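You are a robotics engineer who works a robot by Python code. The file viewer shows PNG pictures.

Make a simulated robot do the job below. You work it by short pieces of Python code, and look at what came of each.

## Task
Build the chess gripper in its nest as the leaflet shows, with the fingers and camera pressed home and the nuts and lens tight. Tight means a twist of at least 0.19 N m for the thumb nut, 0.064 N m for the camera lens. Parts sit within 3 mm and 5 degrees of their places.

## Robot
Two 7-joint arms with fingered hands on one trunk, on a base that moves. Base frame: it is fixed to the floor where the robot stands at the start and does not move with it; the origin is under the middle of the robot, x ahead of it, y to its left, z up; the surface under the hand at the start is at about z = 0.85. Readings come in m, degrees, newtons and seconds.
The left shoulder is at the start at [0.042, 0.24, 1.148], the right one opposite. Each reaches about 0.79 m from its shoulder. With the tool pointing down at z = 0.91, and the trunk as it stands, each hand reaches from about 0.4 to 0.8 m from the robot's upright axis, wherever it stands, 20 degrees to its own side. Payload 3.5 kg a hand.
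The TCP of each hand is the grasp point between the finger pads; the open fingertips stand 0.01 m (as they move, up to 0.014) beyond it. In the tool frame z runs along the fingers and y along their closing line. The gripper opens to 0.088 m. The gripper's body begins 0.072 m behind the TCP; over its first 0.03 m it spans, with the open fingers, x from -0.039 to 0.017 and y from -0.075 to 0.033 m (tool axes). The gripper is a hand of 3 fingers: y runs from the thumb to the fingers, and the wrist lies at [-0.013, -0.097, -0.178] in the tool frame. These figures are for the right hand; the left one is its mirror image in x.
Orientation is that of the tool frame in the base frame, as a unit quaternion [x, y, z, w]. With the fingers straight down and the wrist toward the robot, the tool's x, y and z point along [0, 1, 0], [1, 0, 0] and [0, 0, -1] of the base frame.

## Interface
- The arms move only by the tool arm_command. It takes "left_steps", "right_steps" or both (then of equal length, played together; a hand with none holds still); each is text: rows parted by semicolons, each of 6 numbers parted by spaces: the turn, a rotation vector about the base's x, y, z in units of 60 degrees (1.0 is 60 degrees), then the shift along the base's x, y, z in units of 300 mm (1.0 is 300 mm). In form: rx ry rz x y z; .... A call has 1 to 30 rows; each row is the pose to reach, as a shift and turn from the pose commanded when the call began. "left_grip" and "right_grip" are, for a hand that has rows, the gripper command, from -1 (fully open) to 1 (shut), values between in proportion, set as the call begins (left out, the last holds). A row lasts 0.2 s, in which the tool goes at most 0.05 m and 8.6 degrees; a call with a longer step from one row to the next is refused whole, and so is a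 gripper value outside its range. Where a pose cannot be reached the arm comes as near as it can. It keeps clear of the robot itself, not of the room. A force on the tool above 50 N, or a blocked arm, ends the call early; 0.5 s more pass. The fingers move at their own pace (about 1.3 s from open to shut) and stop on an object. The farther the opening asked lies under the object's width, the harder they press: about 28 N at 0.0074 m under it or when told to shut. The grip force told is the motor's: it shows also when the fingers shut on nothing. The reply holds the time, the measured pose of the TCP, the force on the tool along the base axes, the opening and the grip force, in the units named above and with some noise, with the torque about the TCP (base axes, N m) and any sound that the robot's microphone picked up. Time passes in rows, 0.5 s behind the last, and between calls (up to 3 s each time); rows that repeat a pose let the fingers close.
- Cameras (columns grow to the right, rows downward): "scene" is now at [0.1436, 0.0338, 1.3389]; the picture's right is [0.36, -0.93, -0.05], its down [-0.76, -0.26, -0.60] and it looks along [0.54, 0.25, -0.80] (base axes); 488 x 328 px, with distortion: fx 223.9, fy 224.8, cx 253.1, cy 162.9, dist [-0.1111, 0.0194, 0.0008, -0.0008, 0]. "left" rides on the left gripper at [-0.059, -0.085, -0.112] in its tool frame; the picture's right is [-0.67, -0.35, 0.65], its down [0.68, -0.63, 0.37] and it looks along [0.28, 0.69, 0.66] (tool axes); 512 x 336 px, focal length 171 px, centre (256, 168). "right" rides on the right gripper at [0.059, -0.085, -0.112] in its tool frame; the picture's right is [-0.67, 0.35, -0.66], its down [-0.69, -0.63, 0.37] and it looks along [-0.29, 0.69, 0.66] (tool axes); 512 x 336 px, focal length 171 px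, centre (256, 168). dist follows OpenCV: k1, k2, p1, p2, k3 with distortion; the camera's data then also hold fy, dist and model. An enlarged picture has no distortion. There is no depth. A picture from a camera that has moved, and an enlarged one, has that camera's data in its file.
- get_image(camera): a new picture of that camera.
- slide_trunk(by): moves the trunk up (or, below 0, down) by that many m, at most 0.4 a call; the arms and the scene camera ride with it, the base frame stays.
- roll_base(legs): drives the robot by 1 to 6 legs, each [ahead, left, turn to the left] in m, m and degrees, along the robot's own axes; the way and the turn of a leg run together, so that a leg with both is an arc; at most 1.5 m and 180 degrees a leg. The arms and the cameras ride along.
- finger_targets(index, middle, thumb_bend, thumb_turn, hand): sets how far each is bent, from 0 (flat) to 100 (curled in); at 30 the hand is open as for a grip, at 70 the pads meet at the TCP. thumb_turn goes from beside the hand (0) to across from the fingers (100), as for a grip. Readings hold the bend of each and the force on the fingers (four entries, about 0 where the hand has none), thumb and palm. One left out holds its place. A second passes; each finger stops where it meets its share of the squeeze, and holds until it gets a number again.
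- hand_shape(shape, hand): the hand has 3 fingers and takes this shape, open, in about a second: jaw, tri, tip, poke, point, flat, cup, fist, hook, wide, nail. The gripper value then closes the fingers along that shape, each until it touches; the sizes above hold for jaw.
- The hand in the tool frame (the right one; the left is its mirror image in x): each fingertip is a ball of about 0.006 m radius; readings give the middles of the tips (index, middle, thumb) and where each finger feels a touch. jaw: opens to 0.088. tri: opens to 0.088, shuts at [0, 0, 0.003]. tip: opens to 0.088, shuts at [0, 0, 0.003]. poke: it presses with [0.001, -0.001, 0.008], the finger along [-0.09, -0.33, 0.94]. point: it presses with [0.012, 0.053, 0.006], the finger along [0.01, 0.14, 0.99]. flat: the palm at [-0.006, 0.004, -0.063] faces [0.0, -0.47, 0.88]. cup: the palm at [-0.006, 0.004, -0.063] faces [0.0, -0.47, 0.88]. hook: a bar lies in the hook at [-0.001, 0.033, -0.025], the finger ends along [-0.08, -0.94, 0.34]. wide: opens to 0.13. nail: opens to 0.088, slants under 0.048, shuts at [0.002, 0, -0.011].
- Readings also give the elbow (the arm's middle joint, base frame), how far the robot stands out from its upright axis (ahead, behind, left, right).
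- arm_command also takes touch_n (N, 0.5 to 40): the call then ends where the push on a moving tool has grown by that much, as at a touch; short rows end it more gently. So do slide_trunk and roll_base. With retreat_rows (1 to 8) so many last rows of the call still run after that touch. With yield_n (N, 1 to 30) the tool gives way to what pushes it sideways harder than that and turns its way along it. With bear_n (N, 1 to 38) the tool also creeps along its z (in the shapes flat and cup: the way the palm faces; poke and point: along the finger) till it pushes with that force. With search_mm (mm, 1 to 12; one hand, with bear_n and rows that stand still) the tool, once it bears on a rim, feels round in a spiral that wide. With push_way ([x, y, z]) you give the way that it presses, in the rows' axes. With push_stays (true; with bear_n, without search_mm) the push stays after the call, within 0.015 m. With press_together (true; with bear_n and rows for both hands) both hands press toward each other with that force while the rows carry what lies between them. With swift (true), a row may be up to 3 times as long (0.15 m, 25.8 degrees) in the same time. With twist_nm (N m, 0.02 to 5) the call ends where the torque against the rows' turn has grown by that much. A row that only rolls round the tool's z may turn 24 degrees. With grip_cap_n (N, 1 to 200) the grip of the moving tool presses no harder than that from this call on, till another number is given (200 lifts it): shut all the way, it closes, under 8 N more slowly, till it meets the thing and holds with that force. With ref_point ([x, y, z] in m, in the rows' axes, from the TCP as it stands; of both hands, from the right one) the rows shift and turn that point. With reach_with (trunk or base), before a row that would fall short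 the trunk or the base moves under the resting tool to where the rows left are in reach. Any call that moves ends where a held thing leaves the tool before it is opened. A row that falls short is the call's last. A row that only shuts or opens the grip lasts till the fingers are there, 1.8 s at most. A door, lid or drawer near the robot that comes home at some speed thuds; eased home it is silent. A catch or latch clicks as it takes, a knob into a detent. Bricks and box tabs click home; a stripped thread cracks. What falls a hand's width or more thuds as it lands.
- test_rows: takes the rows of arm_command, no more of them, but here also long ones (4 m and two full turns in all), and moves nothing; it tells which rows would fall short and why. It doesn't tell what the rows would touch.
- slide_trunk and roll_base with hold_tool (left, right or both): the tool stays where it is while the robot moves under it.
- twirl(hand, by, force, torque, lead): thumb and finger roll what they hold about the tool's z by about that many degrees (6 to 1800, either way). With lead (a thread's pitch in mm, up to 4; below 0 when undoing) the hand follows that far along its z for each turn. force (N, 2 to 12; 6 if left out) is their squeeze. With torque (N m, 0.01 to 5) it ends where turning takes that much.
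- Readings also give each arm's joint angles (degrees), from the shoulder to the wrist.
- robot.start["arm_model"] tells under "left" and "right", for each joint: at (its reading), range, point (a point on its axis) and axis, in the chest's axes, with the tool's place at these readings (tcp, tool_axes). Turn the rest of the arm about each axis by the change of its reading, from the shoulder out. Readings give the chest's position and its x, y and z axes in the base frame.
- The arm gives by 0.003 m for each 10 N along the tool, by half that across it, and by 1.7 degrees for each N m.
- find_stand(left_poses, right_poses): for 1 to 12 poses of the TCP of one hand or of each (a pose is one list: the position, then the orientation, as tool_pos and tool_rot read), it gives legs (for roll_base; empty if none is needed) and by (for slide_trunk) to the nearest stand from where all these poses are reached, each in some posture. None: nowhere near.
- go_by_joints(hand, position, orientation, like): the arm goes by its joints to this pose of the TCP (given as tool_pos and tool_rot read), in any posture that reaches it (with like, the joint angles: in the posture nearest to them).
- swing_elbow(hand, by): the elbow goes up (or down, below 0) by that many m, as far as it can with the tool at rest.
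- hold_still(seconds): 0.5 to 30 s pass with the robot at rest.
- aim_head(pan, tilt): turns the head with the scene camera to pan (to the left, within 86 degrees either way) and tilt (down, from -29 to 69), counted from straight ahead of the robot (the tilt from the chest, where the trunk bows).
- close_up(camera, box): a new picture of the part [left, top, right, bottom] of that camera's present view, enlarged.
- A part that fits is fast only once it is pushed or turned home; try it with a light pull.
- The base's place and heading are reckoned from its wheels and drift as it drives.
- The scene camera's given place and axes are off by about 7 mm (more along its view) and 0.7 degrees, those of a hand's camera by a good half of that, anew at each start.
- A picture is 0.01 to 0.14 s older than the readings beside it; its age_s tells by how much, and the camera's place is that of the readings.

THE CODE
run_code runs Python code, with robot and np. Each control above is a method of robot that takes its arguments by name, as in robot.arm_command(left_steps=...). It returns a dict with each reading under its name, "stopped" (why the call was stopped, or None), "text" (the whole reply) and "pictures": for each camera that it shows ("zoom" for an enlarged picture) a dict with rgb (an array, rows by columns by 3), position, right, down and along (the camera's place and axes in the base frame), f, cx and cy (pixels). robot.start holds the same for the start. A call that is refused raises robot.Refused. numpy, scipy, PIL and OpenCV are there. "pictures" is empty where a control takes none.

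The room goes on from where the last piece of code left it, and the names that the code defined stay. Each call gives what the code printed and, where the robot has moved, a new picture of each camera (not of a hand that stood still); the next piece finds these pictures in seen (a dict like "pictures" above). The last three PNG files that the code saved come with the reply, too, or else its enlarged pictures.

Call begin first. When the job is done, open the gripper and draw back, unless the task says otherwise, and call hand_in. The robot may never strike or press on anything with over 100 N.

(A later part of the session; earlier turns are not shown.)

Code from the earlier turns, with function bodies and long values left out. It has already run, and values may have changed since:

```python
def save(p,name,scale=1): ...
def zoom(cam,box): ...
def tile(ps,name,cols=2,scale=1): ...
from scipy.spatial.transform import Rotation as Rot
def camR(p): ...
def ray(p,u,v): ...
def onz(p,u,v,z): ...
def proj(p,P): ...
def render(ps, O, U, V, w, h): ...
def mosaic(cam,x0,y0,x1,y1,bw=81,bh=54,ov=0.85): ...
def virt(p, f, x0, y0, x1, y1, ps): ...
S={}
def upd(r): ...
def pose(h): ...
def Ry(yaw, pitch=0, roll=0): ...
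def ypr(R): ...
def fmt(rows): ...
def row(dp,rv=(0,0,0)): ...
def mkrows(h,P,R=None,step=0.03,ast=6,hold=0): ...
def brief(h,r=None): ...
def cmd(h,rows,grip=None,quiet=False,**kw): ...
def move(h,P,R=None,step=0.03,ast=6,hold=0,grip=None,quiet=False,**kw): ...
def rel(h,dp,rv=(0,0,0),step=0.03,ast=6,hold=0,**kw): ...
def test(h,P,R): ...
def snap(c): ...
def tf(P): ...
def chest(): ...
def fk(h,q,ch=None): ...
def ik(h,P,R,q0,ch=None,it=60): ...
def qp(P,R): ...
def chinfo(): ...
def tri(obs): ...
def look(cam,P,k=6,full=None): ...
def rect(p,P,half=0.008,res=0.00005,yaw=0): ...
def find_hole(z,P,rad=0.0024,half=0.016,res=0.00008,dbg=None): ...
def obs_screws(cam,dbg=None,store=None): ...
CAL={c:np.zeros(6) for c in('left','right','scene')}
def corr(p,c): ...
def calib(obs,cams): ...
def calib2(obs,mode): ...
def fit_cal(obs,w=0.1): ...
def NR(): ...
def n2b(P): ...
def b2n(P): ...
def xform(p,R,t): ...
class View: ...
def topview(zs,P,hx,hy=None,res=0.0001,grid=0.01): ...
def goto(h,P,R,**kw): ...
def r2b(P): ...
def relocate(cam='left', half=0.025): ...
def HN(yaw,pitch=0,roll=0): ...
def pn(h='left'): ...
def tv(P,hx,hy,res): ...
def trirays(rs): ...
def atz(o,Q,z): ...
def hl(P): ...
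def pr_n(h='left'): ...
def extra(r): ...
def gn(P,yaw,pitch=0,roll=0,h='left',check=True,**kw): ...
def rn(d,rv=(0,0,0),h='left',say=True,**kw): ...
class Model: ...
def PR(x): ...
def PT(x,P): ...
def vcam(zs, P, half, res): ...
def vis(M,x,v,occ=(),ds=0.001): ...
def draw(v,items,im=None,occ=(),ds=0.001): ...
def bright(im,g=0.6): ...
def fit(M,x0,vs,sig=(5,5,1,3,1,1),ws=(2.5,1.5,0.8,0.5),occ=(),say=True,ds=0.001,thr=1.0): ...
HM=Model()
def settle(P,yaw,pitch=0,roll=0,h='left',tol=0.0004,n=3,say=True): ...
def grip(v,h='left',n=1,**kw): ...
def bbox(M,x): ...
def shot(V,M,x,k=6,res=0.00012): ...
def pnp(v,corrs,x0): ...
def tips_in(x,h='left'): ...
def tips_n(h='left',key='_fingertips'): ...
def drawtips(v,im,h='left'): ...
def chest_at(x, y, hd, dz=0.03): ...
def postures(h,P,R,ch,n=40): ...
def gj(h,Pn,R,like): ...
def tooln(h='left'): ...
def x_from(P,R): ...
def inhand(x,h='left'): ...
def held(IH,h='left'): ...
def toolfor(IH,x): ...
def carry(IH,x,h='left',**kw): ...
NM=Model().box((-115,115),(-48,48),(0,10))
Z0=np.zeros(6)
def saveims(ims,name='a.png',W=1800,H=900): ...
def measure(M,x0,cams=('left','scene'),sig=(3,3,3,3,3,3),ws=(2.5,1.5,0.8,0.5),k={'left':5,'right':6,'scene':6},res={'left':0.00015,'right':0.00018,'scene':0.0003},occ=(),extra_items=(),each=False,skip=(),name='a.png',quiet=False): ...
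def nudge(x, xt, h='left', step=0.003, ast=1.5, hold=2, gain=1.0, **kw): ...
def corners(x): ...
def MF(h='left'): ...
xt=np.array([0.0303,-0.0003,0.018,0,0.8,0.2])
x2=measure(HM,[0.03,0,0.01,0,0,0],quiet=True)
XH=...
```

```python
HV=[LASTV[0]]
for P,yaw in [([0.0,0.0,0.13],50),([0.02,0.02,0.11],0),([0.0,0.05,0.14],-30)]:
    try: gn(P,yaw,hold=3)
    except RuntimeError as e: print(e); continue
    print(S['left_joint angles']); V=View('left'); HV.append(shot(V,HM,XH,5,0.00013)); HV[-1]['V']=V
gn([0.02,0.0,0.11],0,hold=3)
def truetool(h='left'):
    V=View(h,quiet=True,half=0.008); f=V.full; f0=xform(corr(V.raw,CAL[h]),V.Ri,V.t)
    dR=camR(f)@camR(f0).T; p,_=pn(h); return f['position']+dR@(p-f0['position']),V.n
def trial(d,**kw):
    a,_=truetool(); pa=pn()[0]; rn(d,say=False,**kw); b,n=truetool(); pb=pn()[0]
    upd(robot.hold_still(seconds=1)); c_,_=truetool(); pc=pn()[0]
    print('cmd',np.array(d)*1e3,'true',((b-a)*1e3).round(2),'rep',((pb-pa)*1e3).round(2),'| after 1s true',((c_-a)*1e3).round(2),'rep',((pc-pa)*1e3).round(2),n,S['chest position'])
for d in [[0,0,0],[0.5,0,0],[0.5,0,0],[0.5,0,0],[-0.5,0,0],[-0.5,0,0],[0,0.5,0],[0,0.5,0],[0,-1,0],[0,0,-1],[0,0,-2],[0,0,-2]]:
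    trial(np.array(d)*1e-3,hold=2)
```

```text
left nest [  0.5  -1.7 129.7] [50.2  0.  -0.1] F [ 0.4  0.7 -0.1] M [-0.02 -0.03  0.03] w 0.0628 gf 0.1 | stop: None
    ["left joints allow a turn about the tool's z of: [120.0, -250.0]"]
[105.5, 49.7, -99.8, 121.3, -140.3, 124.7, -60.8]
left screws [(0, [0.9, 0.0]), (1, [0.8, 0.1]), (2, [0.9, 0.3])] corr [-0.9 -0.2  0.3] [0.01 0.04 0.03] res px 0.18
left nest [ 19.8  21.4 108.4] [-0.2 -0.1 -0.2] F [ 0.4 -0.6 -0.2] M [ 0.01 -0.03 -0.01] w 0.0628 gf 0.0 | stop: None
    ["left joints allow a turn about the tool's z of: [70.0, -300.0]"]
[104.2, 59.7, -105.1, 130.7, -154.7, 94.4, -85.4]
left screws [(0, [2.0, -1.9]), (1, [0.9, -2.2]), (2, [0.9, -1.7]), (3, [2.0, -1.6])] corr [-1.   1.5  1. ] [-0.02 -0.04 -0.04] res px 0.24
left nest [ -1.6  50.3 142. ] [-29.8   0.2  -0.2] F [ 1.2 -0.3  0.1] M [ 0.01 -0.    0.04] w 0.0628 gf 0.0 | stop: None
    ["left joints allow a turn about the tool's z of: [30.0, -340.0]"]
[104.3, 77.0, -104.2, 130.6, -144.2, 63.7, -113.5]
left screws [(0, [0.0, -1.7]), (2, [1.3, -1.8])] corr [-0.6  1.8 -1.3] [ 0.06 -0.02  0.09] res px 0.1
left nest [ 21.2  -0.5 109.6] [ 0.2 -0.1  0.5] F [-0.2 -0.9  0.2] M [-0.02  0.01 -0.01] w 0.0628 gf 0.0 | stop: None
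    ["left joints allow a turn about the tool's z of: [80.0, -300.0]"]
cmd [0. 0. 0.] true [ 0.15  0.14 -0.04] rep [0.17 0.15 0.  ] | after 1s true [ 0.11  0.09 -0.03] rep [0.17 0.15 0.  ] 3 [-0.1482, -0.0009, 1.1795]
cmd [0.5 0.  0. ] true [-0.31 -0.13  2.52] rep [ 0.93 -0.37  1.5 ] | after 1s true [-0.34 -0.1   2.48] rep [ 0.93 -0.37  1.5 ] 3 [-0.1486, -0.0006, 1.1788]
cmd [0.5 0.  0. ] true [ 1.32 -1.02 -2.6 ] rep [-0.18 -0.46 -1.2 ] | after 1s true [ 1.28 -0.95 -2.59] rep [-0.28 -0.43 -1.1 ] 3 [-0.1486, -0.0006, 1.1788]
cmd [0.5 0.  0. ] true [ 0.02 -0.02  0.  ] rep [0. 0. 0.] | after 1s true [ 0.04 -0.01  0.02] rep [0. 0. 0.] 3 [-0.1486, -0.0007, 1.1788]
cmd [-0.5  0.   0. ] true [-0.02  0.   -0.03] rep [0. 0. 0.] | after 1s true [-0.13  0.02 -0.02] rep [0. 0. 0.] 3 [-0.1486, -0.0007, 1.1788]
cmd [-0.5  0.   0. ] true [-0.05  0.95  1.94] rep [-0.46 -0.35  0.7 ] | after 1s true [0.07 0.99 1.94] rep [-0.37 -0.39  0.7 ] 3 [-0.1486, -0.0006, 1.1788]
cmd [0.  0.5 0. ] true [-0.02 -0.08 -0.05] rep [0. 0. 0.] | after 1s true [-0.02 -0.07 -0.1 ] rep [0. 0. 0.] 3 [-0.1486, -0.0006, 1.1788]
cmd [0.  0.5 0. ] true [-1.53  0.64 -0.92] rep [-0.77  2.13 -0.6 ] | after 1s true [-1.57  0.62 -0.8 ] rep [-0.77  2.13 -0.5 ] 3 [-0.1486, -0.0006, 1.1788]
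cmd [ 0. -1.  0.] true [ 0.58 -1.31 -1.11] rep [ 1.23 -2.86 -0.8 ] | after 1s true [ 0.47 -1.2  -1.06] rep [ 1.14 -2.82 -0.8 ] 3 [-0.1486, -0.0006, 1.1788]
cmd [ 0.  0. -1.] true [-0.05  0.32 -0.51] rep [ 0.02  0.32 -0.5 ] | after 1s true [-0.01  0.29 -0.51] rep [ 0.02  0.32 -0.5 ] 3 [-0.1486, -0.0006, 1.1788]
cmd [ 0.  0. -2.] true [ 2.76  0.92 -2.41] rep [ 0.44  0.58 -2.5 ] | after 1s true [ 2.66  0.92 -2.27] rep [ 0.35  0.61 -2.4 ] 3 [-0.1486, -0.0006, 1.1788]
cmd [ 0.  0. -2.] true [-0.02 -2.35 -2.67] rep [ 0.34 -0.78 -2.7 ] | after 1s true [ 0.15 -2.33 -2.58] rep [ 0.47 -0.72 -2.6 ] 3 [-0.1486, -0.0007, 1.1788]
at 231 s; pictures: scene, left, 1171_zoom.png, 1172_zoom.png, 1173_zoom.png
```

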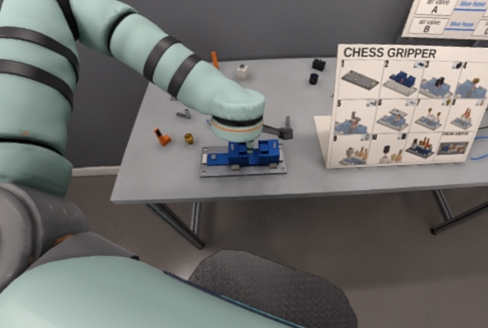

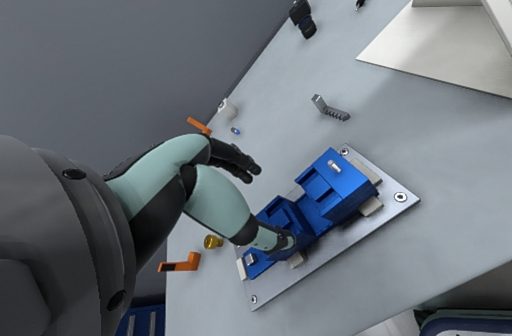

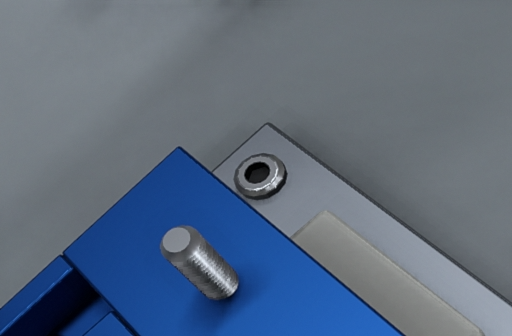

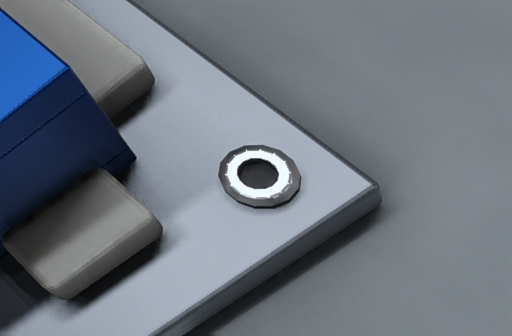

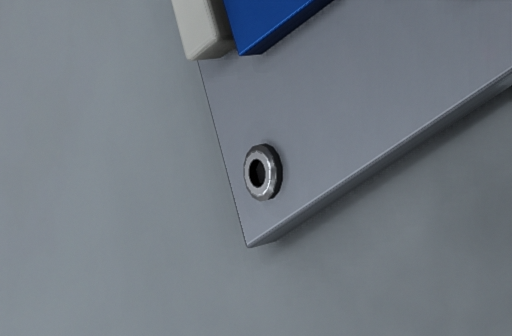

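```python
def truepose(h='left'):
    V=View(h,quiet=True,half=0.008); f=V.full; f0=xform(corr(V.raw,CAL[h]),V.Ri,V.t)
    dR=Rot.from_matrix(camR(f)@camR(f0).T); p,R=tooln(h); return f['position']+dR.apply(p-f0['position']),dR*R
def run(d,n,**kw):
    a,Ra=truepose(); pa,Rp=tooln(); q0=np.array(S['left_joint angles'])
    for i in range(n):
        rn(np.array(d)*1e-3,say=False,**kw); b,Rb=truepose(); pb,Rq=tooln()
        print((np.array(d)*(i+1)).round(1),'true',((b-a)*1e3).round(1),np.degrees((Rb*Ra.inv()).as_rotvec()).round(1),'rep',((pb-pa)*1e3).round(1),np.degrees((Rq*Rp.inv()).as_rotvec()).round(1),(np.array(S['left_joint angles'])-q0).round(1))
np.set_printoptions(suppress=True,linewidth=200)
run([0.5,0,0],10,hold=1)
run([0,0,-1],8,hold=1)
```

```text
[0.5 0.  0. ] true [ 0.  0. -0.] [-0.  0.  0.] rep [0. 0. 0.] [0. 0. 0.] [0. 0. 0. 0. 0. 0. 0.]
[1. 0. 0.] true [-0.5  2.   0.5] [ 0.  0. -0.] rep [0.4 0.8 1.1] [0. 0. 0.] [ 0.1 -0.1  0.1 -0.2  0.2  0.  -0.1]
[1.5 0.  0. ] true [-0.7  1.8  0.1] [ 0.  0. -0.] rep [0.3 0.7 0.9] [0. 0. 0.] [ 0.1 -0.1  0.1 -0.2  0.1  0.  -0.1]
[2. 0. 0.] true [-0.7  0.9  1.4] [0.  0.  0.1] rep [0.2 0.  1.7] [0. 0. 0.] [ 0.1 -0.3  0.2 -0.2  0.2  0.1  0. ]
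[2.5 0.  0. ] true [-0.7  0.8  1.5] [0.  0.  0.1] rep [0.2 0.  1.7] [0. 0. 0.] [ 0.1 -0.3  0.2 -0.2  0.2  0.1  0. ]
[3. 0. 0.] true [ 1.5  0.8 -1.1] [-0.   0.   0.2] rep [1.6 0.  0. ] [ 0.  -0.   0.2] [ 0.1 -0.5  0.2 -0.3  0.2  0.2  0. ]
[3.5 0.  0. ] true [ 1.6  0.8 -1.2] [ 0.1  0.  -0. ] rep [ 1.6  0.  -0.1] [ 0.2 -0.  -0. ] [ 0.1 -0.5  0.2 -0.3  0.2  0.2  0. ]
[4. 0. 0.] true [3.  2.  0.6] [-0.1  0.2 -0. ] rep [ 3.   1.3 -0.4] [-0.1  0.1  0. ] [ 0.1 -0.6  0.3 -0.6  0.3  0.1  0. ]
[4.5 0.  0. ] true [2.1 2.7 0.7] [-0.1 -0.   0.2] rep [3.8 2.  0.3] [-0.1 -0.1  0.2] [ 0.  -0.9  0.3 -0.7  0.3  0.1  0. ]
[5. 0. 0.] true [2.9 1.4 0.9] [-0.   0.1  0. ] rep [4.5 0.5 0.7] [0. 0. 0.] [ 0.1 -1.   0.4 -1.   0.5  0.1 -0.1]
[ 0  0 -1] true [-1.7  0.9 -0.6] [-0.  -0.2 -0. ] rep [-1.3  1.4 -0.2] [-0.  -0.2  0. ] [ 0.   0.2 -0.1  0.2 -0.1 -0.1  0. ]
[ 0  0 -2] true [ 0.1 -0.6 -1.3] [-0.1 -0.2  0.2] rep [-0.9 -0.1 -1.5] [-0.1 -0.1  0.3] [-0.2  0.1 -0.2  0.2 -0.4 -0.1  0.2]
[ 0  0 -3] true [ 0.9  0.5 -2.2] [ 0.1 -0.1  0.2] rep [-0.4 -0.  -2.4] [0.  0.  0.3] [-0.3  0.  -0.3  0.2 -0.6 -0.1  0.4]
[ 0  0 -4] true [-0.3  1.3 -3.5] [-0. -0. -0.] rep [-0.5  0.9 -3. ] [0. 0. 0.] [-0.4  0.  -0.4  0.  -0.6 -0.2  0.3]
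[ 0  0 -5] true [ 1.   1.  -5.1] [-0.  -0.1  0.3] rep [-0.   1.6 -4.6] [0.  0.  0.3] [-0.6 -0.1 -0.5  0.  -0.8 -0.2  0.5]
[ 0  0 -6] true [-0.4 -0.6 -7.8] [-0.1 -0.2  0.1] rep [-1.2  0.3 -7. ] [-0.1 -0.1  0.1] [-0.7 -0.2 -0.6  0.  -1.  -0.2  0.6]
[ 0  0 -7] true [ 0.3 -0.7 -7.4] [-0.1 -0.1  0.1] rep [-0.1  0.5 -7.5] [-0.1 -0.1  0.1] [-0.9 -0.4 -0.7 -0.1 -1.3 -0.2  0.8]
[ 0  0 -8] true [ 0.9  0.3 -7. ] [-0.1 -0.1  0.1] rep [-0.5  0.6 -8.1] [-0.1 -0.1  0.1] [-0.9 -0.6 -0.7 -0.2 -1.3 -0.2  0.8]
at 240 s; pictures: scene, left, 1290_zoom.png, 1291_zoom.png, 1292_zoom.png
```

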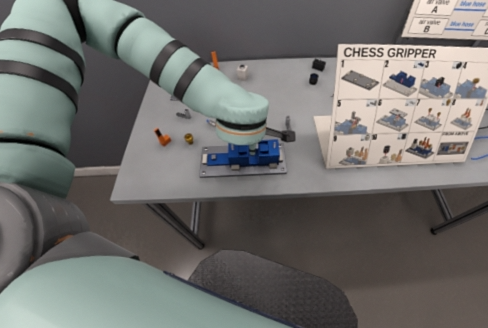

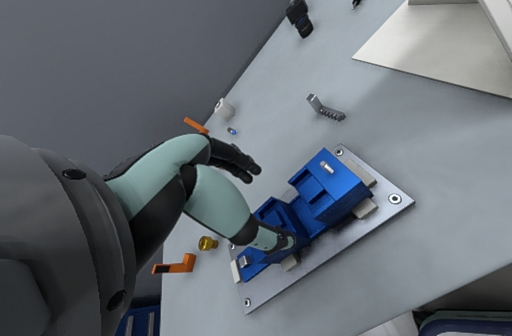

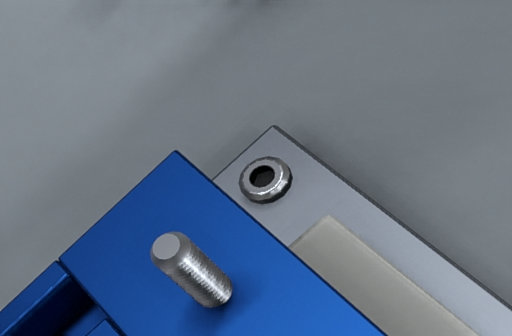

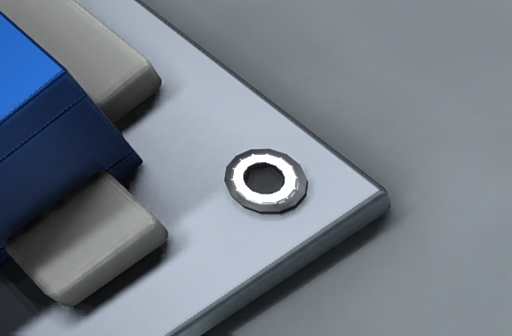

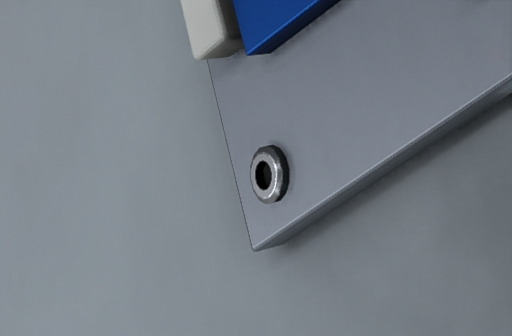

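```python
XH=fit(HM,XH,HV,sig=(1,1,1,1,.3,.3),ws=(1,0.6,0.5))
for v in HV: print(v['position'].round(3)); fit(HM,XH,[v],sig=(1,1,1,1,.3,.3),ws=(1,0.6,0.5))
H2=Model().box((-12.6,12.6),(-25,25),(0,6)).box((-12.6,12.6),(22.6,25),(6,10)).box((-12.6,12.6),(-22.6,-25),(6,10)).box((-116,-104),(-6,6),(8,18))
ims=[]
for v in HV[:3]:
    for P,hf in ((np.array([0.030,0,0.02]),0.033),(np.array([-0.08,0,0.022]),0.016)):
        w=vcam(v['V'].z,P,hf,hf/290); ims.append(draw(w,[(H2,XH,(255,255,0))],bright(w['rgb']),occ=[(HM,XH-[0,0,0.0021,0,0,0])] if False else (),ds=0.0015))
tile([ims[i] for i in(0,2,4,1,3,5)],'a.png',3)
```

```text
fit [30.42 -0.43 10.33] [ 0.02  0.12 -0.04] n [1388, 1257, 1315, 1436] mad 0.111 sd [0.03 0.04 0.05 0.02 0.06 0.04]
[0.062 0.063 0.229]
fit [30.31 -0.75 10.11] [ 0.03 -0.15  0.01] n [1394] mad 0.097 sd [0.07 0.08 0.16 0.05 0.1  0.09]
[ 0.104 -0.013  0.243]
fit [30.15 -0.4   9.9 ] [0.04 0.14 0.04] n [1259] mad 0.085 sd [0.07 0.1  0.16 0.05 0.14 0.08]
[ 0.077 -0.065  0.224]
fit [30.4  -0.21 10.04] [0.02 0.21 0.02] n [1324] mad 0.076 sd [0.08 0.08 0.16 0.05 0.1  0.09]
[ 0.006 -0.054  0.256]
fit [30.61 -0.39 10.25] [ 0.01  0.23 -0.16] n [1437] mad 0.087 sd [0.07 0.07 0.16 0.05 0.1  0.1 ]
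at 240 s; pictures: a.png
```

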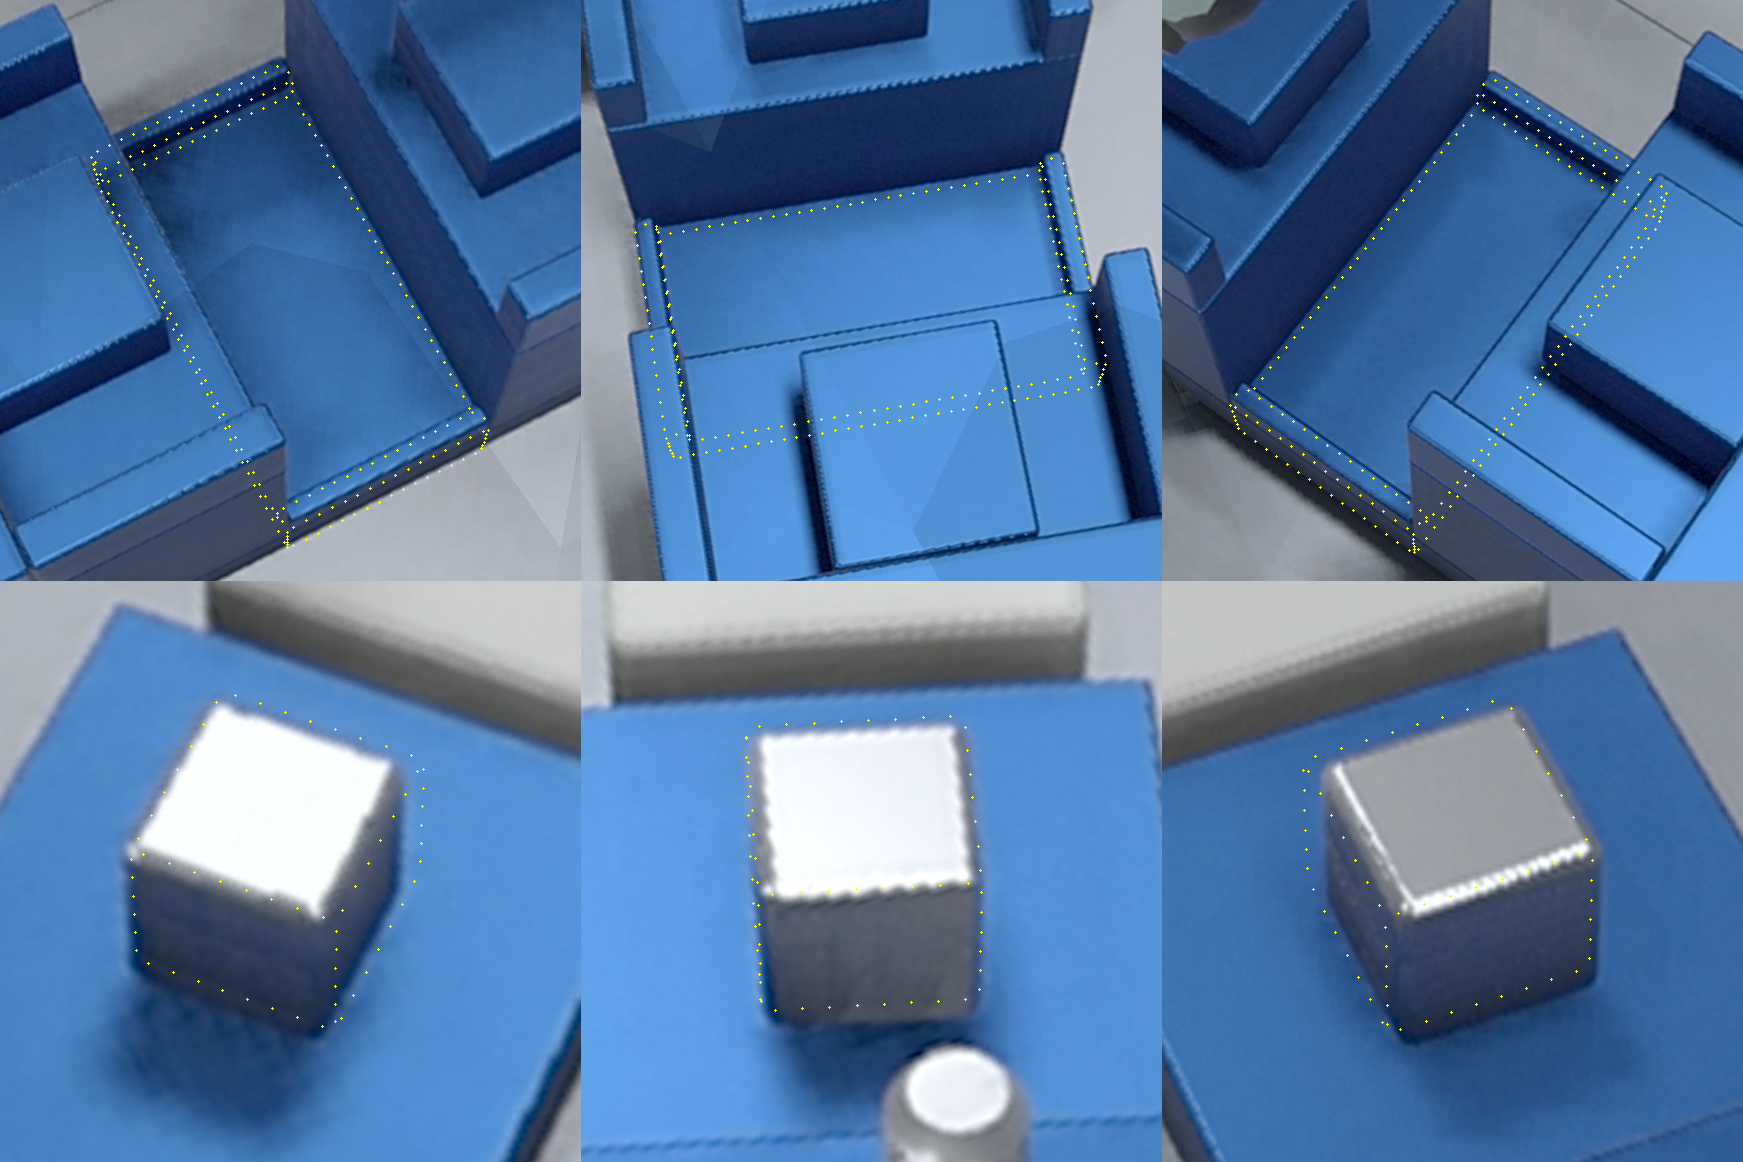

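```python
HM.box((-115,-103.4),(-5.8,5.8),(8,18))
gn([-0.02,0.08,0.22],0)
gn([0.05,0.12,0.25],-20,hold=2)
VL=View('left'); Vs=View('scene')
ims=[]
for V in (VL,Vs):
    Z=V.cover([[x,y,z] for x in(0.2,0.5) for y in(0.15,0.48) for z in(0,0.04)],k=4)
    ims.append(topview(Z,[0.35,0.32,0.0],0.17,0.18,0.0004,0.05))
tile(ims,'a.png',2)
f=Vs.full
for u,v in [(410,232),(428,213),(203,244),(163,210),(111,203),(487,182)]: print(u,v,onz(f,u,v,-0.85).round(2),onz(f,u,v,0).round(3))
print(b2n([*S['robot x, y, heading'][:2],0]), b2n(fk('left',S['left_joint angles'])[2][1]))
```

```text
left nest [-20.4  78.4 220.7] [-0.1  0.1  0.1] F [0.4 0.3 0.9] M [-0.02  0.01  0.  ] w 0.0628 gf 0.0 | stop: None
    ["left joints allow a turn about the tool's z of: [50.0, -320.0]"]
left nest [ 49.9 121.3 249.1] [-19.9  -0.4  -0.2] F [0.4 0.2 0.2] M [ 0.04 -0.03 -0.02] w 0.0628 gf 0.0 | stop: None
    ["left joints allow a turn about the tool's z of: [30.0, -150.0]"]
left screws [(1, [1.2, -0.7])] corr [-0.9  0.6 -0. ] [-0.01 -0.04  0.03] res px 0.03
scene screws [(0, [0.3, -0.4]), (1, [-0.0, -0.1]), (2, [-0.1, 0.2]), (3, [0.2, 0.0])] corr [ 0.7 -1.5  0.2] [ 0.1  -0.07  0.04] res px 0.22
410 232 [ 0.98 -0.04 -0.85] [ 0.395 -0.221  0.   ]
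428 213 [ 1.16  0.07 -0.85] [ 0.462 -0.178  0.   ]
203 244 [-0.31 -0.04 -0.85] [-0.095 -0.22   0.   ]
163 210 [-0.59  0.19 -0.85] [-0.204 -0.135  0.   ]
111 203 [-0.98  0.25 -0.85] [-0.353 -0.112  0.   ]
487 182 [ 1.74  0.27 -0.85] [ 0.686 -0.105  0.   ]
[ 0.01160052 -0.44802712 -0.85      ] [-0.18007608 -0.30309276  0.35032031]
at 243 s; pictures: scene, left, a.png
```

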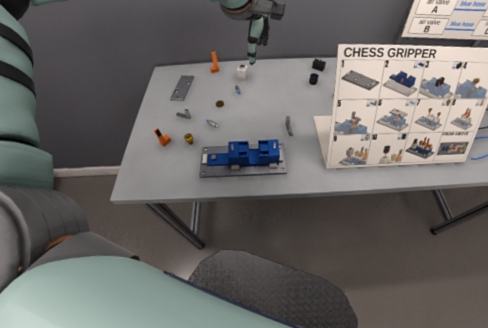

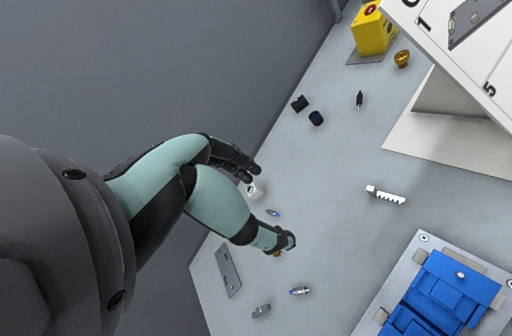

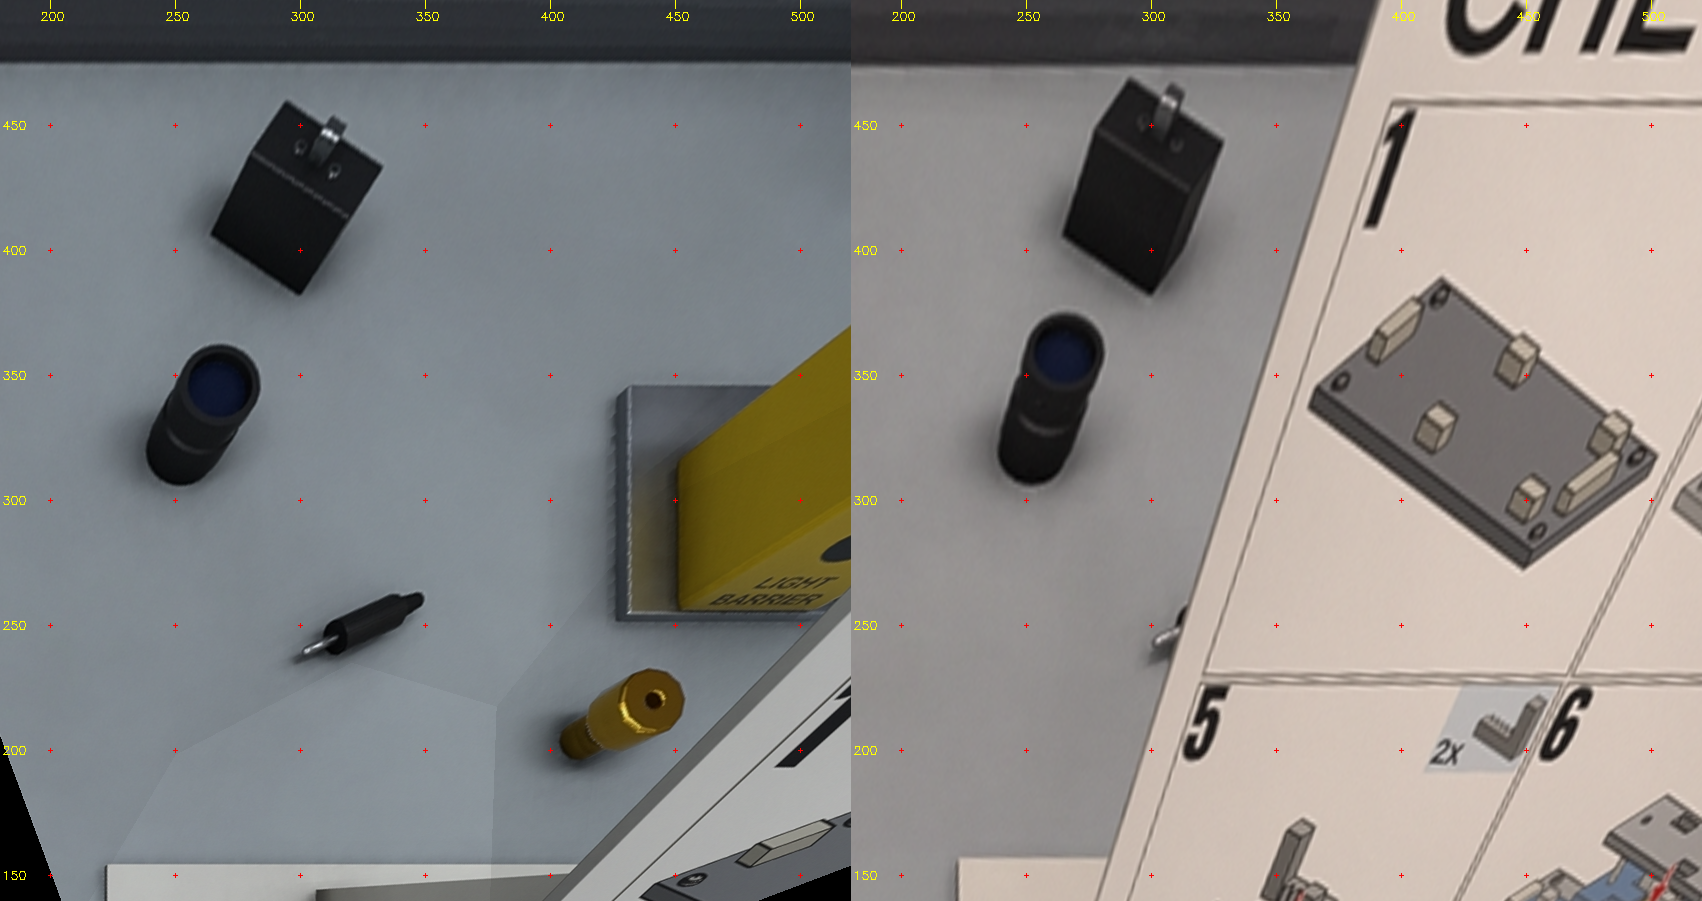

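```python
f=Vs.full
def onx(p,u,v,X):
    d=ray(p,u,v); o=p['position']; return o+d*(X-o[0])/d[0]
zc=Vs.look(onx(f,339,44,0.222)); zb=Vs.look(onz(f,328,168,0))
tile([zc,zb],'a.png',2)
print(onx(f,339,44,0.222),onz(f,328,168,0))
OBST=[]
for X_ in np.arange(0.222,0.64,0.01):
    for t in np.linspace(0,1,31): OBST.append([X_,-0.022+0.155*t,0.265*t])
for X_ in (0.307,0.55):
    for t in np.linspace(0,1,20): OBST.append([X_,0.15-0.05*t,0.21*t])
for X_ in np.arange(0.45,0.8,0.01):
    for Y_ in np.arange(0.255,0.33,0.01):
        for Z_ in (0.03,0.06,0.1): OBST.append([X_,Y_,Z_])
for X_ in np.arange(-0.3,0.9,0.02):
    for Z_ in np.arange(0,0.7,0.02): OBST.append([X_,0.475 if X_<0.53 else 0.44,Z_])
from scipy.spatial import cKDTree
OT=cKDTree(np.array(OBST))
def body(h,q,ch=None):
    p,r,pts,axs=fk(h,q,ch); sx=-1 if h=='left' else 1
    T=lambda a: p+r@np.array(a)
    caps=[('upper',pts[1],pts[3],0.058),('fore',pts[3],pts[5],0.058),('wrist',pts[5],T([-sx*.013,-0.055,-0.12]),0.05),('hand',T([0,-0.045,-0.1]),T([0,0.02,-0.06]),0.03),('cam',T([sx*.03,-0.075,-0.13]),T([sx*.062,-0.09,-0.12]),0.024)]
    return [(n,b2n(a),b2n(b),r_) for n,a,b,r_ in caps]
def clear(h,q=None,ch=None):
    q=S[h+'_joint angles'] if q is None else q; out={}
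    for n,a,b,r_ in body(h,q,ch):
        P=a+np.linspace(0,1,15)[:,None]*(b-a); out[n]=round(float(min(OT.query(P)[0].min(),P[:,2].min())-r_),3)
    return out
def HR(yaw,roll,pitch=0): return HN(yaw,pitch)*Rot.from_euler('y',roll,degrees=True)
print(clear('left'), NR().inv().apply(HR(0,20).apply([0,0,-1])))
res_=[]
for Xr in (0.17,0.25,0.33):
    b=n2b([Xr,-0.324,0]); ch=chest_at(b[0],b[1],0,0.03)
    for yaw,roll in [(-50,40),(-50,-40),(-70,30),(-70,-30),(-90,0),(-110,0),(-90,-20),(-90,20)]:
        best=None
        for m,q,el in postures('left',n2b([0.411,0.204,0.026]),HR(yaw,roll),ch,14):
            c_=clear('left',q,ch); sc=min(c_.values())
            if m>8 and (best is None or sc>best[0]): best=(sc,m,q,c_,b2n(el))
        if best: print(Xr,yaw,roll,best[0],round(best[1]),best[2].round(0),best[3],best[4].round(2))
```

```text
[0.222      0.11098347 0.26705144] [ 0.22951048 -0.03469276  0.        ]
{'upper': 0.292, 'fore': 0.232, 'wrist': 0.187, 'hand': 0.141, 'cam': 0.192} [ 0.34202014 -0.          0.93969262]
0.17 -50 40 -0.045 27 [  64.    4.  -57.   68.   30. -100.   57.] {'upper': 0.054, 'fore': -0.043, 'wrist': -0.045, 'hand': 0.039, 'cam': -0.001} [0.12 0.03 0.17]
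0.17 -50 -40 0.019 25 [ 50.   2.  -4.  60.  74. -81.  22.] {'upper': 0.067, 'fore': 0.019, 'wrist': 0.059, 'hand': 0.021, 'cam': 0.033} [0.08 0.01 0.13]
0.17 -70 30 -0.053 46 [ 82.  23. -86.  80.  51. -67.  56.] {'upper': 0.095, 'fore': -0.053, 'wrist': -0.039, 'hand': 0.045, 'cam': 0.003} [0.07 0.1  0.27]
0.17 -70 -30 0.009 34 [ 64.  11. -26.  44.  97. -80.   3.] {'upper': 0.082, 'fore': 0.018, 'wrist': 0.067, 'hand': 0.009, 'cam': 0.044} [0.08 0.06 0.19]
0.17 -90 0 -0.005 38 [ 64.  15. -40.  60.  86. -75.  -9.] {'upper': 0.097, 'fore': -0.005, 'wrist': 0.053, 'hand': 0.026, 'cam': 0.006} [0.07 0.07 0.19]
0.17 -110 0 -0.017 21 [  68.    6.  -24.   42. -143.   91.   91.] {'upper': 0.058, 'fore': -0.017, 'wrist': 0.05, 'hand': 0.033, 'cam': 0.035} [0.11 0.06 0.2 ]
0.17 -90 -20 -0.016 22 [ 80.  11. -62.  24. 135. -77. -26.] {'upper': 0.052, 'fore': -0.016, 'wrist': 0.05, 'hand': 0.01, 'cam': 0.05} [0.12 0.07 0.25]
0.17 -90 20 -0.027 8 [  60.   18.  -47.   76. -156.   69.  142.] {'upper': 0.112, 'fore': -0.027, 'wrist': 0.001, 'hand': 0.045, 'cam': -0.004} [0.04 0.07 0.17]
0.25 -50 40 -0.045 8 [ 108.   18. -123.   90. -156.   77. -122.] {'upper': 0.07, 'fore': -0.043, 'wrist': -0.045, 'hand': 0.039, 'cam': -0.001} [0.21 0.08 0.38]
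0.25 -50 -40 0.021 37 [ 68.  45. -76.  76. 127. -32.  11.] {'upper': 0.146, 'fore': 0.044, 'wrist': 0.059, 'hand': 0.021, 'cam': 0.033} [0.02 0.11 0.25]
0.25 -70 30 -0.054 31 [ 102.   33. -116.   98.   45.  -54.   82.] {'upper': 0.087, 'fore': -0.054, 'wrist': -0.039, 'hand': 0.045, 'cam': 0.003} [0.13 0.11 0.38]
0.25 -70 -30 0.009 41 [  87.   39. -103.   65.  -32.   41.  131.] {'upper': 0.093, 'fore': 0.017, 'wrist': 0.068, 'hand': 0.009, 'cam': 0.044} [0.08 0.12 0.31]
0.25 -90 0 -0.0 29 [  70.   39.  -68.   78. -107.   55.  143.] {'upper': 0.113, 'fore': -0.0, 'wrist': 0.053, 'hand': 0.026, 'cam': 0.006} [0.05 0.11 0.25]
0.25 -110 0 0.006 47 [ 68.  33. -58.  66. 117. -74. -33.] {'upper': 0.086, 'fore': 0.006, 'wrist': 0.05, 'hand': 0.032, 'cam': 0.036} [0.08 0.1  0.23]
0.25 -90 -20 0.008 53 [ 80.  34. -84.  57. -65.  62. 119.] {'upper': 0.072, 'fore': 0.008, 'wrist': 0.05, 'hand': 0.01, 'cam': 0.05} [0.09 0.12 0.28]
0.25 -90 20 -0.025 51 [ 62.  39. -61.  93.  67. -59.   8.] {'upper': 0.131, 'fore': -0.025, 'wrist': 0.001, 'hand': 0.045, 'cam': -0.004} [0.03 0.1  0.21]
0.33 -50 40 -0.045 38 [  37.   20.  -41.  106.   24. -108.   43.] {'upper': 0.031, 'fore': -0.043, 'wrist': -0.045, 'hand': 0.039, 'cam': -0.001} [0.13 0.   0.09]
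0.33 -50 -40 0.021 51 [ 46.  48. -44.  85. 113. -53.  19.] {'upper': 0.126, 'fore': 0.039, 'wrist': 0.059, 'hand': 0.021, 'cam': 0.033} [0.03 0.06 0.18]
0.33 -70 30 -0.054 28 [ 25.   5. -14. 109.  32. -95.  -6.] {'upper': -0.011, 'fore': -0.054, 'wrist': -0.039, 'hand': 0.045, 'cam': 0.003} [ 0.17 -0.08  0.05]
0.33 -70 -30 -0.054 11 [  53.  -12.   46.   76.   72. -146.   11.] {'upper': 0.003, 'fore': -0.054, 'wrist': 0.067, 'hand': 0.009, 'cam': 0.044} [ 0.28 -0.02  0.13]
0.33 -90 0 -0.003 54 [ 59.  50. -58.  90. 102. -61.  -9.] {'upper': 0.107, 'fore': -0.003, 'wrist': 0.053, 'hand': 0.026, 'cam': 0.006} [0.06 0.09 0.23]
0.33 -110 0 0.003 53 [ 52.  37. -37.  79. 111. -90. -27.] {'upper': 0.069, 'fore': 0.003, 'wrist': 0.05, 'hand': 0.032, 'cam': 0.036} [0.1  0.08 0.18]
0.33 -90 -20 0.01 51 [  58.   40.  -46.   70. -104.   83.  121.] {'upper': 0.068, 'fore': 0.015, 'wrist': 0.05, 'hand': 0.01, 'cam': 0.05} [0.1  0.09 0.2 ]
0.33 -90 20 -0.033 40 [ 37.  33. -28. 104.  69. -82.  -7.] {'upper': 0.059, 'fore': -0.033, 'wrist': 0.001, 'hand': 0.045, 'cam': -0.004} [0.07 0.02 0.12]
at 243 s; pictures: a.png
```

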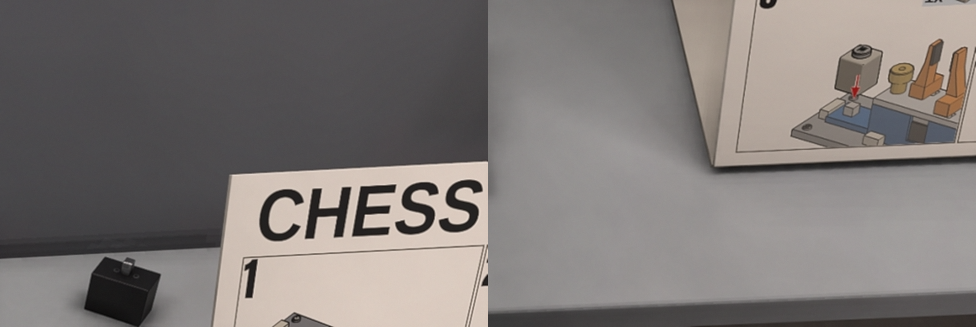

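```python
def rpos(): return b2n([*S['robot x, y, heading'][:2],0.85])[:2]
def drive(X,Y):
    d=NR().apply([*(np.array([X,Y])-rpos()),0]); d=Rot.from_euler('z',-S['robot x, y, heading'][2],degrees=True).apply(d)
    r=upd(robot.roll_base(legs=[[float(d[0]),float(d[1]),float(-S['robot x, y, heading'][2])]])); print('robot',rpos().round(3),S['robot x, y, heading'],'stop:',r['stopped']); extra(r); return r
gn([-0.17,0.08,0.25],-20)
drive(0.26,-0.43); pr_n(); pr_n('right')
drive(0.26,-0.326); pr_n(); print(clear('left'),clear('right'))
upd(robot.aim_head(pan=35,tilt=48))
relocate(half=0.02)
```

```text
left nest [-168.3   81.7  250.6] [-19.9   0.2  -0.2] F [-0.4 -0.6 -0.8] M [0.   0.   0.01] w 0.0628 gf 0.0 | stop: None
    ["left joints allow a turn about the tool's z of: [10.0, -360.0]"]
robot [ 0.265 -0.428] [-0.0429, -0.2296, -0.4] stop: None
left nest [ 91.6 102.1 249.6] [-20.5   0.1   0.1] F [-0.1  0.4  0.7] M [ 0.01  0.01 -0.02] w 0.0628 gf 0.0 | stop: None
right nest [ 682.3 -144.2  398.9] [-22.5   0.1  -0.1] F [ 0.1 -0.6 -0.5] M [ 0.02 -0.01  0.02] w 0.088 gf 0.1 | stop: None
robot [ 0.261 -0.322] [0.0546, -0.1876, -0.1] stop: None
left nest [ 81.9 206.7 250.2] [-20.2   0.2  -0.3] F [ 0.9 -0.6 -0.9] M [-0.01 -0.01 -0.01] w 0.0628 gf 0.1 | stop: None
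{'upper': 0.288, 'fore': 0.191, 'wrist': 0.153, 'hand': 0.137, 'cam': 0.136} {'upper': 0.289, 'fore': 0.354, 'wrist': 0.294, 'hand': 0.224, 'cam': 0.321}
left NO SCREWS
relocate failed 0
at 251 s; pictures: scene, right, left, 1322_zoom.png
```

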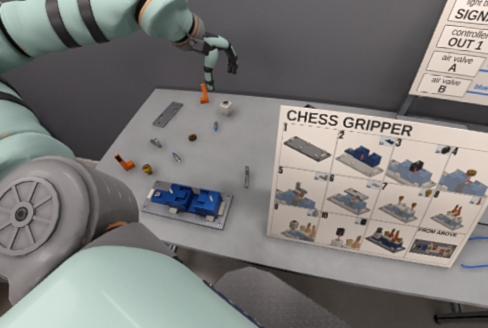

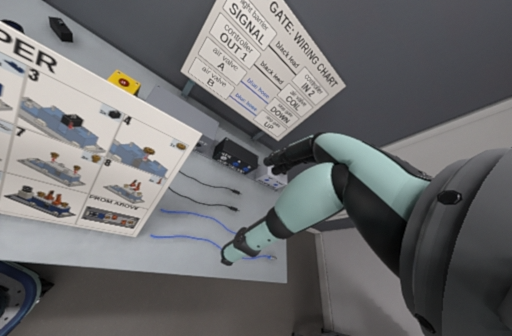

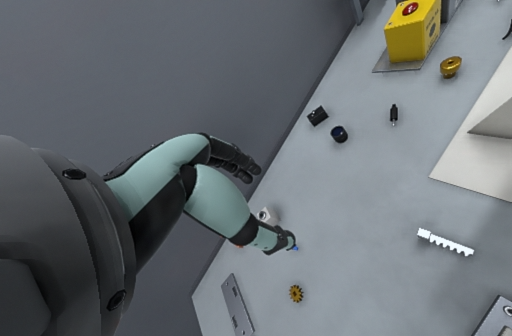

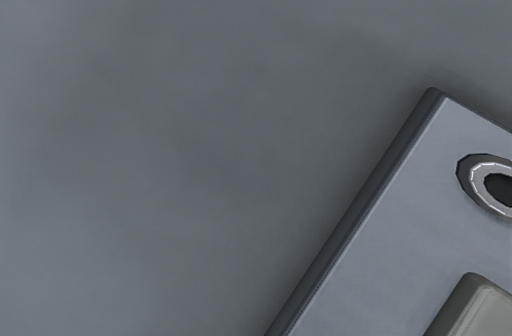

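```python
gn([0.02,0.13,0.18],-20,hold=2)
relocate(half=0.02)
def plan(P,R,h='left',n=10):
    # clearance along a straight way, by my own arm model
    q=np.array(S[h+'_joint angles']); p0,r0=pose(h); rv=(R*r0.inv()).as_rotvec(); worst={}
    for t in np.linspace(0,1,n+1)[1:]:
        q,ok=ik(h,p0+(n2b(P)-p0)*t,Rot.from_rotvec(rv*t)*r0,q)
        for k,v_ in clear(h,q).items(): worst[k]=min(worst.get(k,9),v_)
    print('plan',ok,q.round(0),worst,test(h,n2b(P),R).split('\n')[0]); return worst
gn([0.12,0.28,0.18],-30)
plan([0.27,0.38,0.09],HN(-34)); plan([0.289,0.4045,0.018],HN(-34))
print(S['left_joint angles'],clear('left'))
```

```text
left nest [ 19.1 132.1 180. ] [-20.2   0.2  -0.2] F [ 0.2 -0.4  0.2] M [ 0.03 -0.01 -0.01] w 0.0628 gf 0.0 | stop: None
    ["left joints allow a turn about the tool's z of: [10.0, 0.0]"]
relocate failed 1
left nest [119.2 279.3 180.1] [-29.7  -0.4   0.5] F [0.2 0.3 0.3] M [-0.03 -0.02  0.01] w 0.0628 gf 0.0 | stop: None
    ["left joints allow a turn about the tool's z of: [0.0, -350.0]"]
plan True [  90.   56.  -97.   71. -105.   40. -161.] {'upper': 0.173, 'fore': 0.084, 'wrist': 0.084, 'hand': 0.049, 'cam': 0.06} every row is in reach
plan False [  85.   43. -103.   52.  -90.   31. -169.] {'upper': 0.106, 'fore': 0.059, 'wrist': 0.06, 'hand': 0.025, 'cam': 0.063} every row is in reach
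[99.5, 94.7, -99.9, 111.6, -113.1, 49.6, -155.3] {'upper': 0.288, 'fore': 0.138, 'wrist': 0.126, 'hand': 0.132, 'cam': 0.08}
at 255 s; pictures: scene, left, 1327_zoom.png
```

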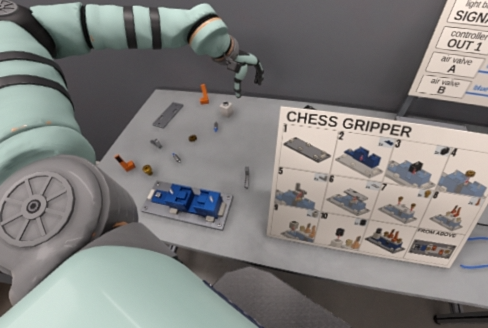

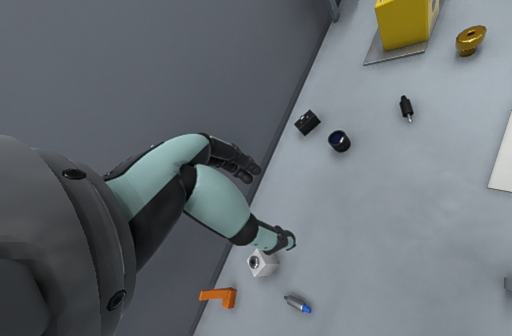

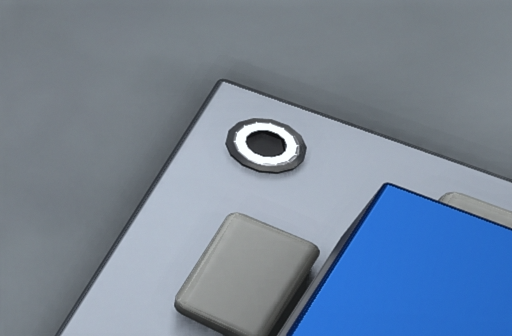

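```python
relocate('scene',half=0.02)
gn([-0.03,0.22,0.32],-25)
q0=np.array(S['left_joint angles']); q1,ok=ik('left',n2b([-0.03,0.22,0.32]),HN(-40),[62,85,-31,114,116,-86,43]); print(q0,q1.round(0),ok)
def jpath(h,q0,q1):
    worst={}
    for t in np.linspace(0,1,21):
        q=q0+(q1-q0)*t
        for k,v_ in clear(h,q).items(): worst[k]=min(worst.get(k,9),v_)
        worst['tcp']=min(worst.get('tcp',9),round(float(OT.query(b2n(fk(h,q)[0]))[0]),3))
    return worst
w=jpath('left',q0,q1); print(w)
if min(w.values())>0.06: gj('left',[-0.03,0.22,0.32],HN(-40),q1)
plan([0.27,0.38,0.09],HN(-34)); plan([0.289,0.4045,0.018],HN(-34))
```

```text
nest moved [5.  2.3 0. ] -0.06 n 4 scale 0.9973 {'p': array([0.26150204, 0.17053888, 0.85      ]), 'a': np.float64(-68.40064044042217)}
Traceback (most recent call last):
  File "code59", line 3, in <module>
    gn([-0.03,0.22,0.32],-25)
    ~~^^^^^^^^^^^^^^^^^^^^^^^
  File "code32", line 8, in gn
    r=(goto if check else move)(h,n2b(P),HN(yaw,pitch,roll),quiet=True,**kw); pr_n(h); extra(r); return r
  File "code27", line 4, in goto
    if not t.startswith('every'): raise RuntimeError('not in reach: '+t)
                                  ^^^^^^^^^^^^^^^^^^^^^^^^^^^^^^^^^^^^^^
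RuntimeError: not in reach: left hand would fall short: row 3, 4, 5 (row 3: joint 7 at its end (1 is at the shoulder); short by 0.022 m and 0.0 degrees; another posture of the arm reaches the last pose; with reach_with the robot looks for a place from which the rows are in reach)
left fingertips at the last pose, as now bent (base frame): [[0.491, 0.271, 1.167], [0.492, 0.285, 1.166], [0.416, 0.28, 1.168]]
at 255 s; pictures: scene, 1335_zoom.png, 1336_zoom.png, 1337_zoom.png
```

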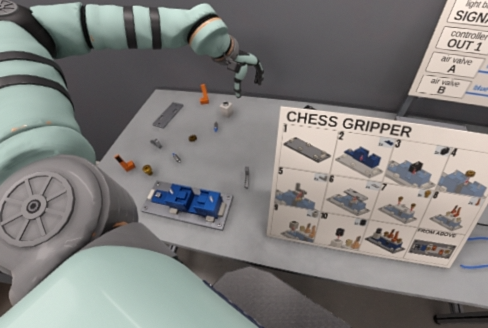

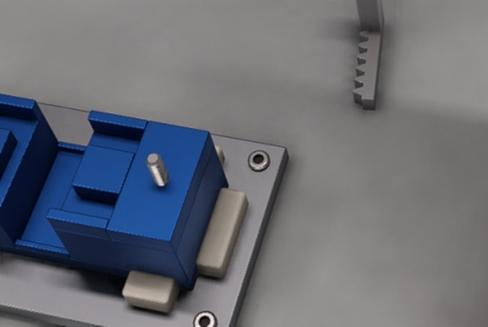

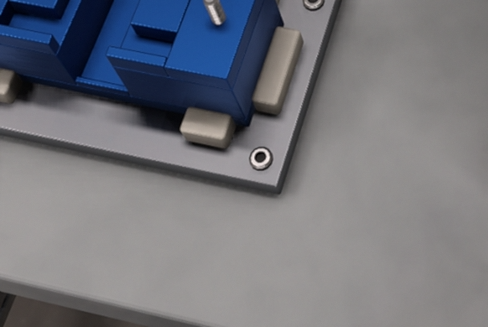

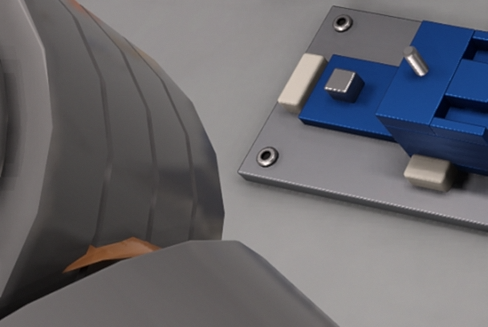

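```python
gn([0.0,0.24,0.30],5)
q0=np.array(S['left_joint angles']); q1,ok=ik('left',n2b([0.0,0.24,0.30]),HN(-30),[62,85,-31,114,116,-86,43]); print(q0,q1.round(0),ok)
def jpath(h,q0,q1):
    worst={}
    for t in np.linspace(0,1,21):
        q=q0+(q1-q0)*t
        for k,v_ in clear(h,q).items(): worst[k]=min(worst.get(k,9),v_)
        worst['tcp']=min(worst.get('tcp',9),round(float(OT.query(b2n(fk(h,q)[0]))[0]),3))
    return worst
w=jpath('left',q0,q1); print(w)
if min(w.values())>0.06: gj('left',[0.0,0.24,0.30],HN(-30),q1)
plan([0.27,0.38,0.09],HN(-34)); plan([0.289,0.4045,0.018],HN(-34))
```

```text
left nest [ -0.7 237.9 300.7] [ 5.   0.1 -0.4] F [ 0.2  0.1 -0.4] M [ 0.01 -0.01  0.02] w 0.0628 gf 0.1 | stop: None
    ["left joints allow a turn about the tool's z of: [20.0, -320.0]"]
[ 110.1  112.8  -89.6  118.  -124.8   88.1 -148.9] [ 36. 122. -28. 106. 134. -57.  18.] True
{'upper': 0.272, 'fore': 0.255, 'wrist': 0.203, 'hand': 0.148, 'cam': 0.197, 'tcp': 0.127}
left nest [ -0.1 240.2 300.1] [-30.1  -0.    0.5] F [-0.3  0.3  0.2] M [-0.03  0.02  0.02] w 0.0627 gf 0.1 | stop: None
[37.9, 122.7, -29.1, 107.3, 133.7, -57.8, 18.4] [-0.191 -0.094  0.48 ]
plan True [ 61.  44. -38.  69.  75. -74.  37.] {'upper': 0.154, 'fore': 0.074, 'wrist': 0.084, 'hand': 0.049, 'cam': 0.076} every row is in reach
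plan True [ 63.  34. -40.  49.  70. -61.  23.] {'upper': 0.103, 'fore': 0.065, 'wrist': 0.059, 'hand': 0.024, 'cam': 0.083} every row is in reach
at 262 s; pictures: scene, left
```

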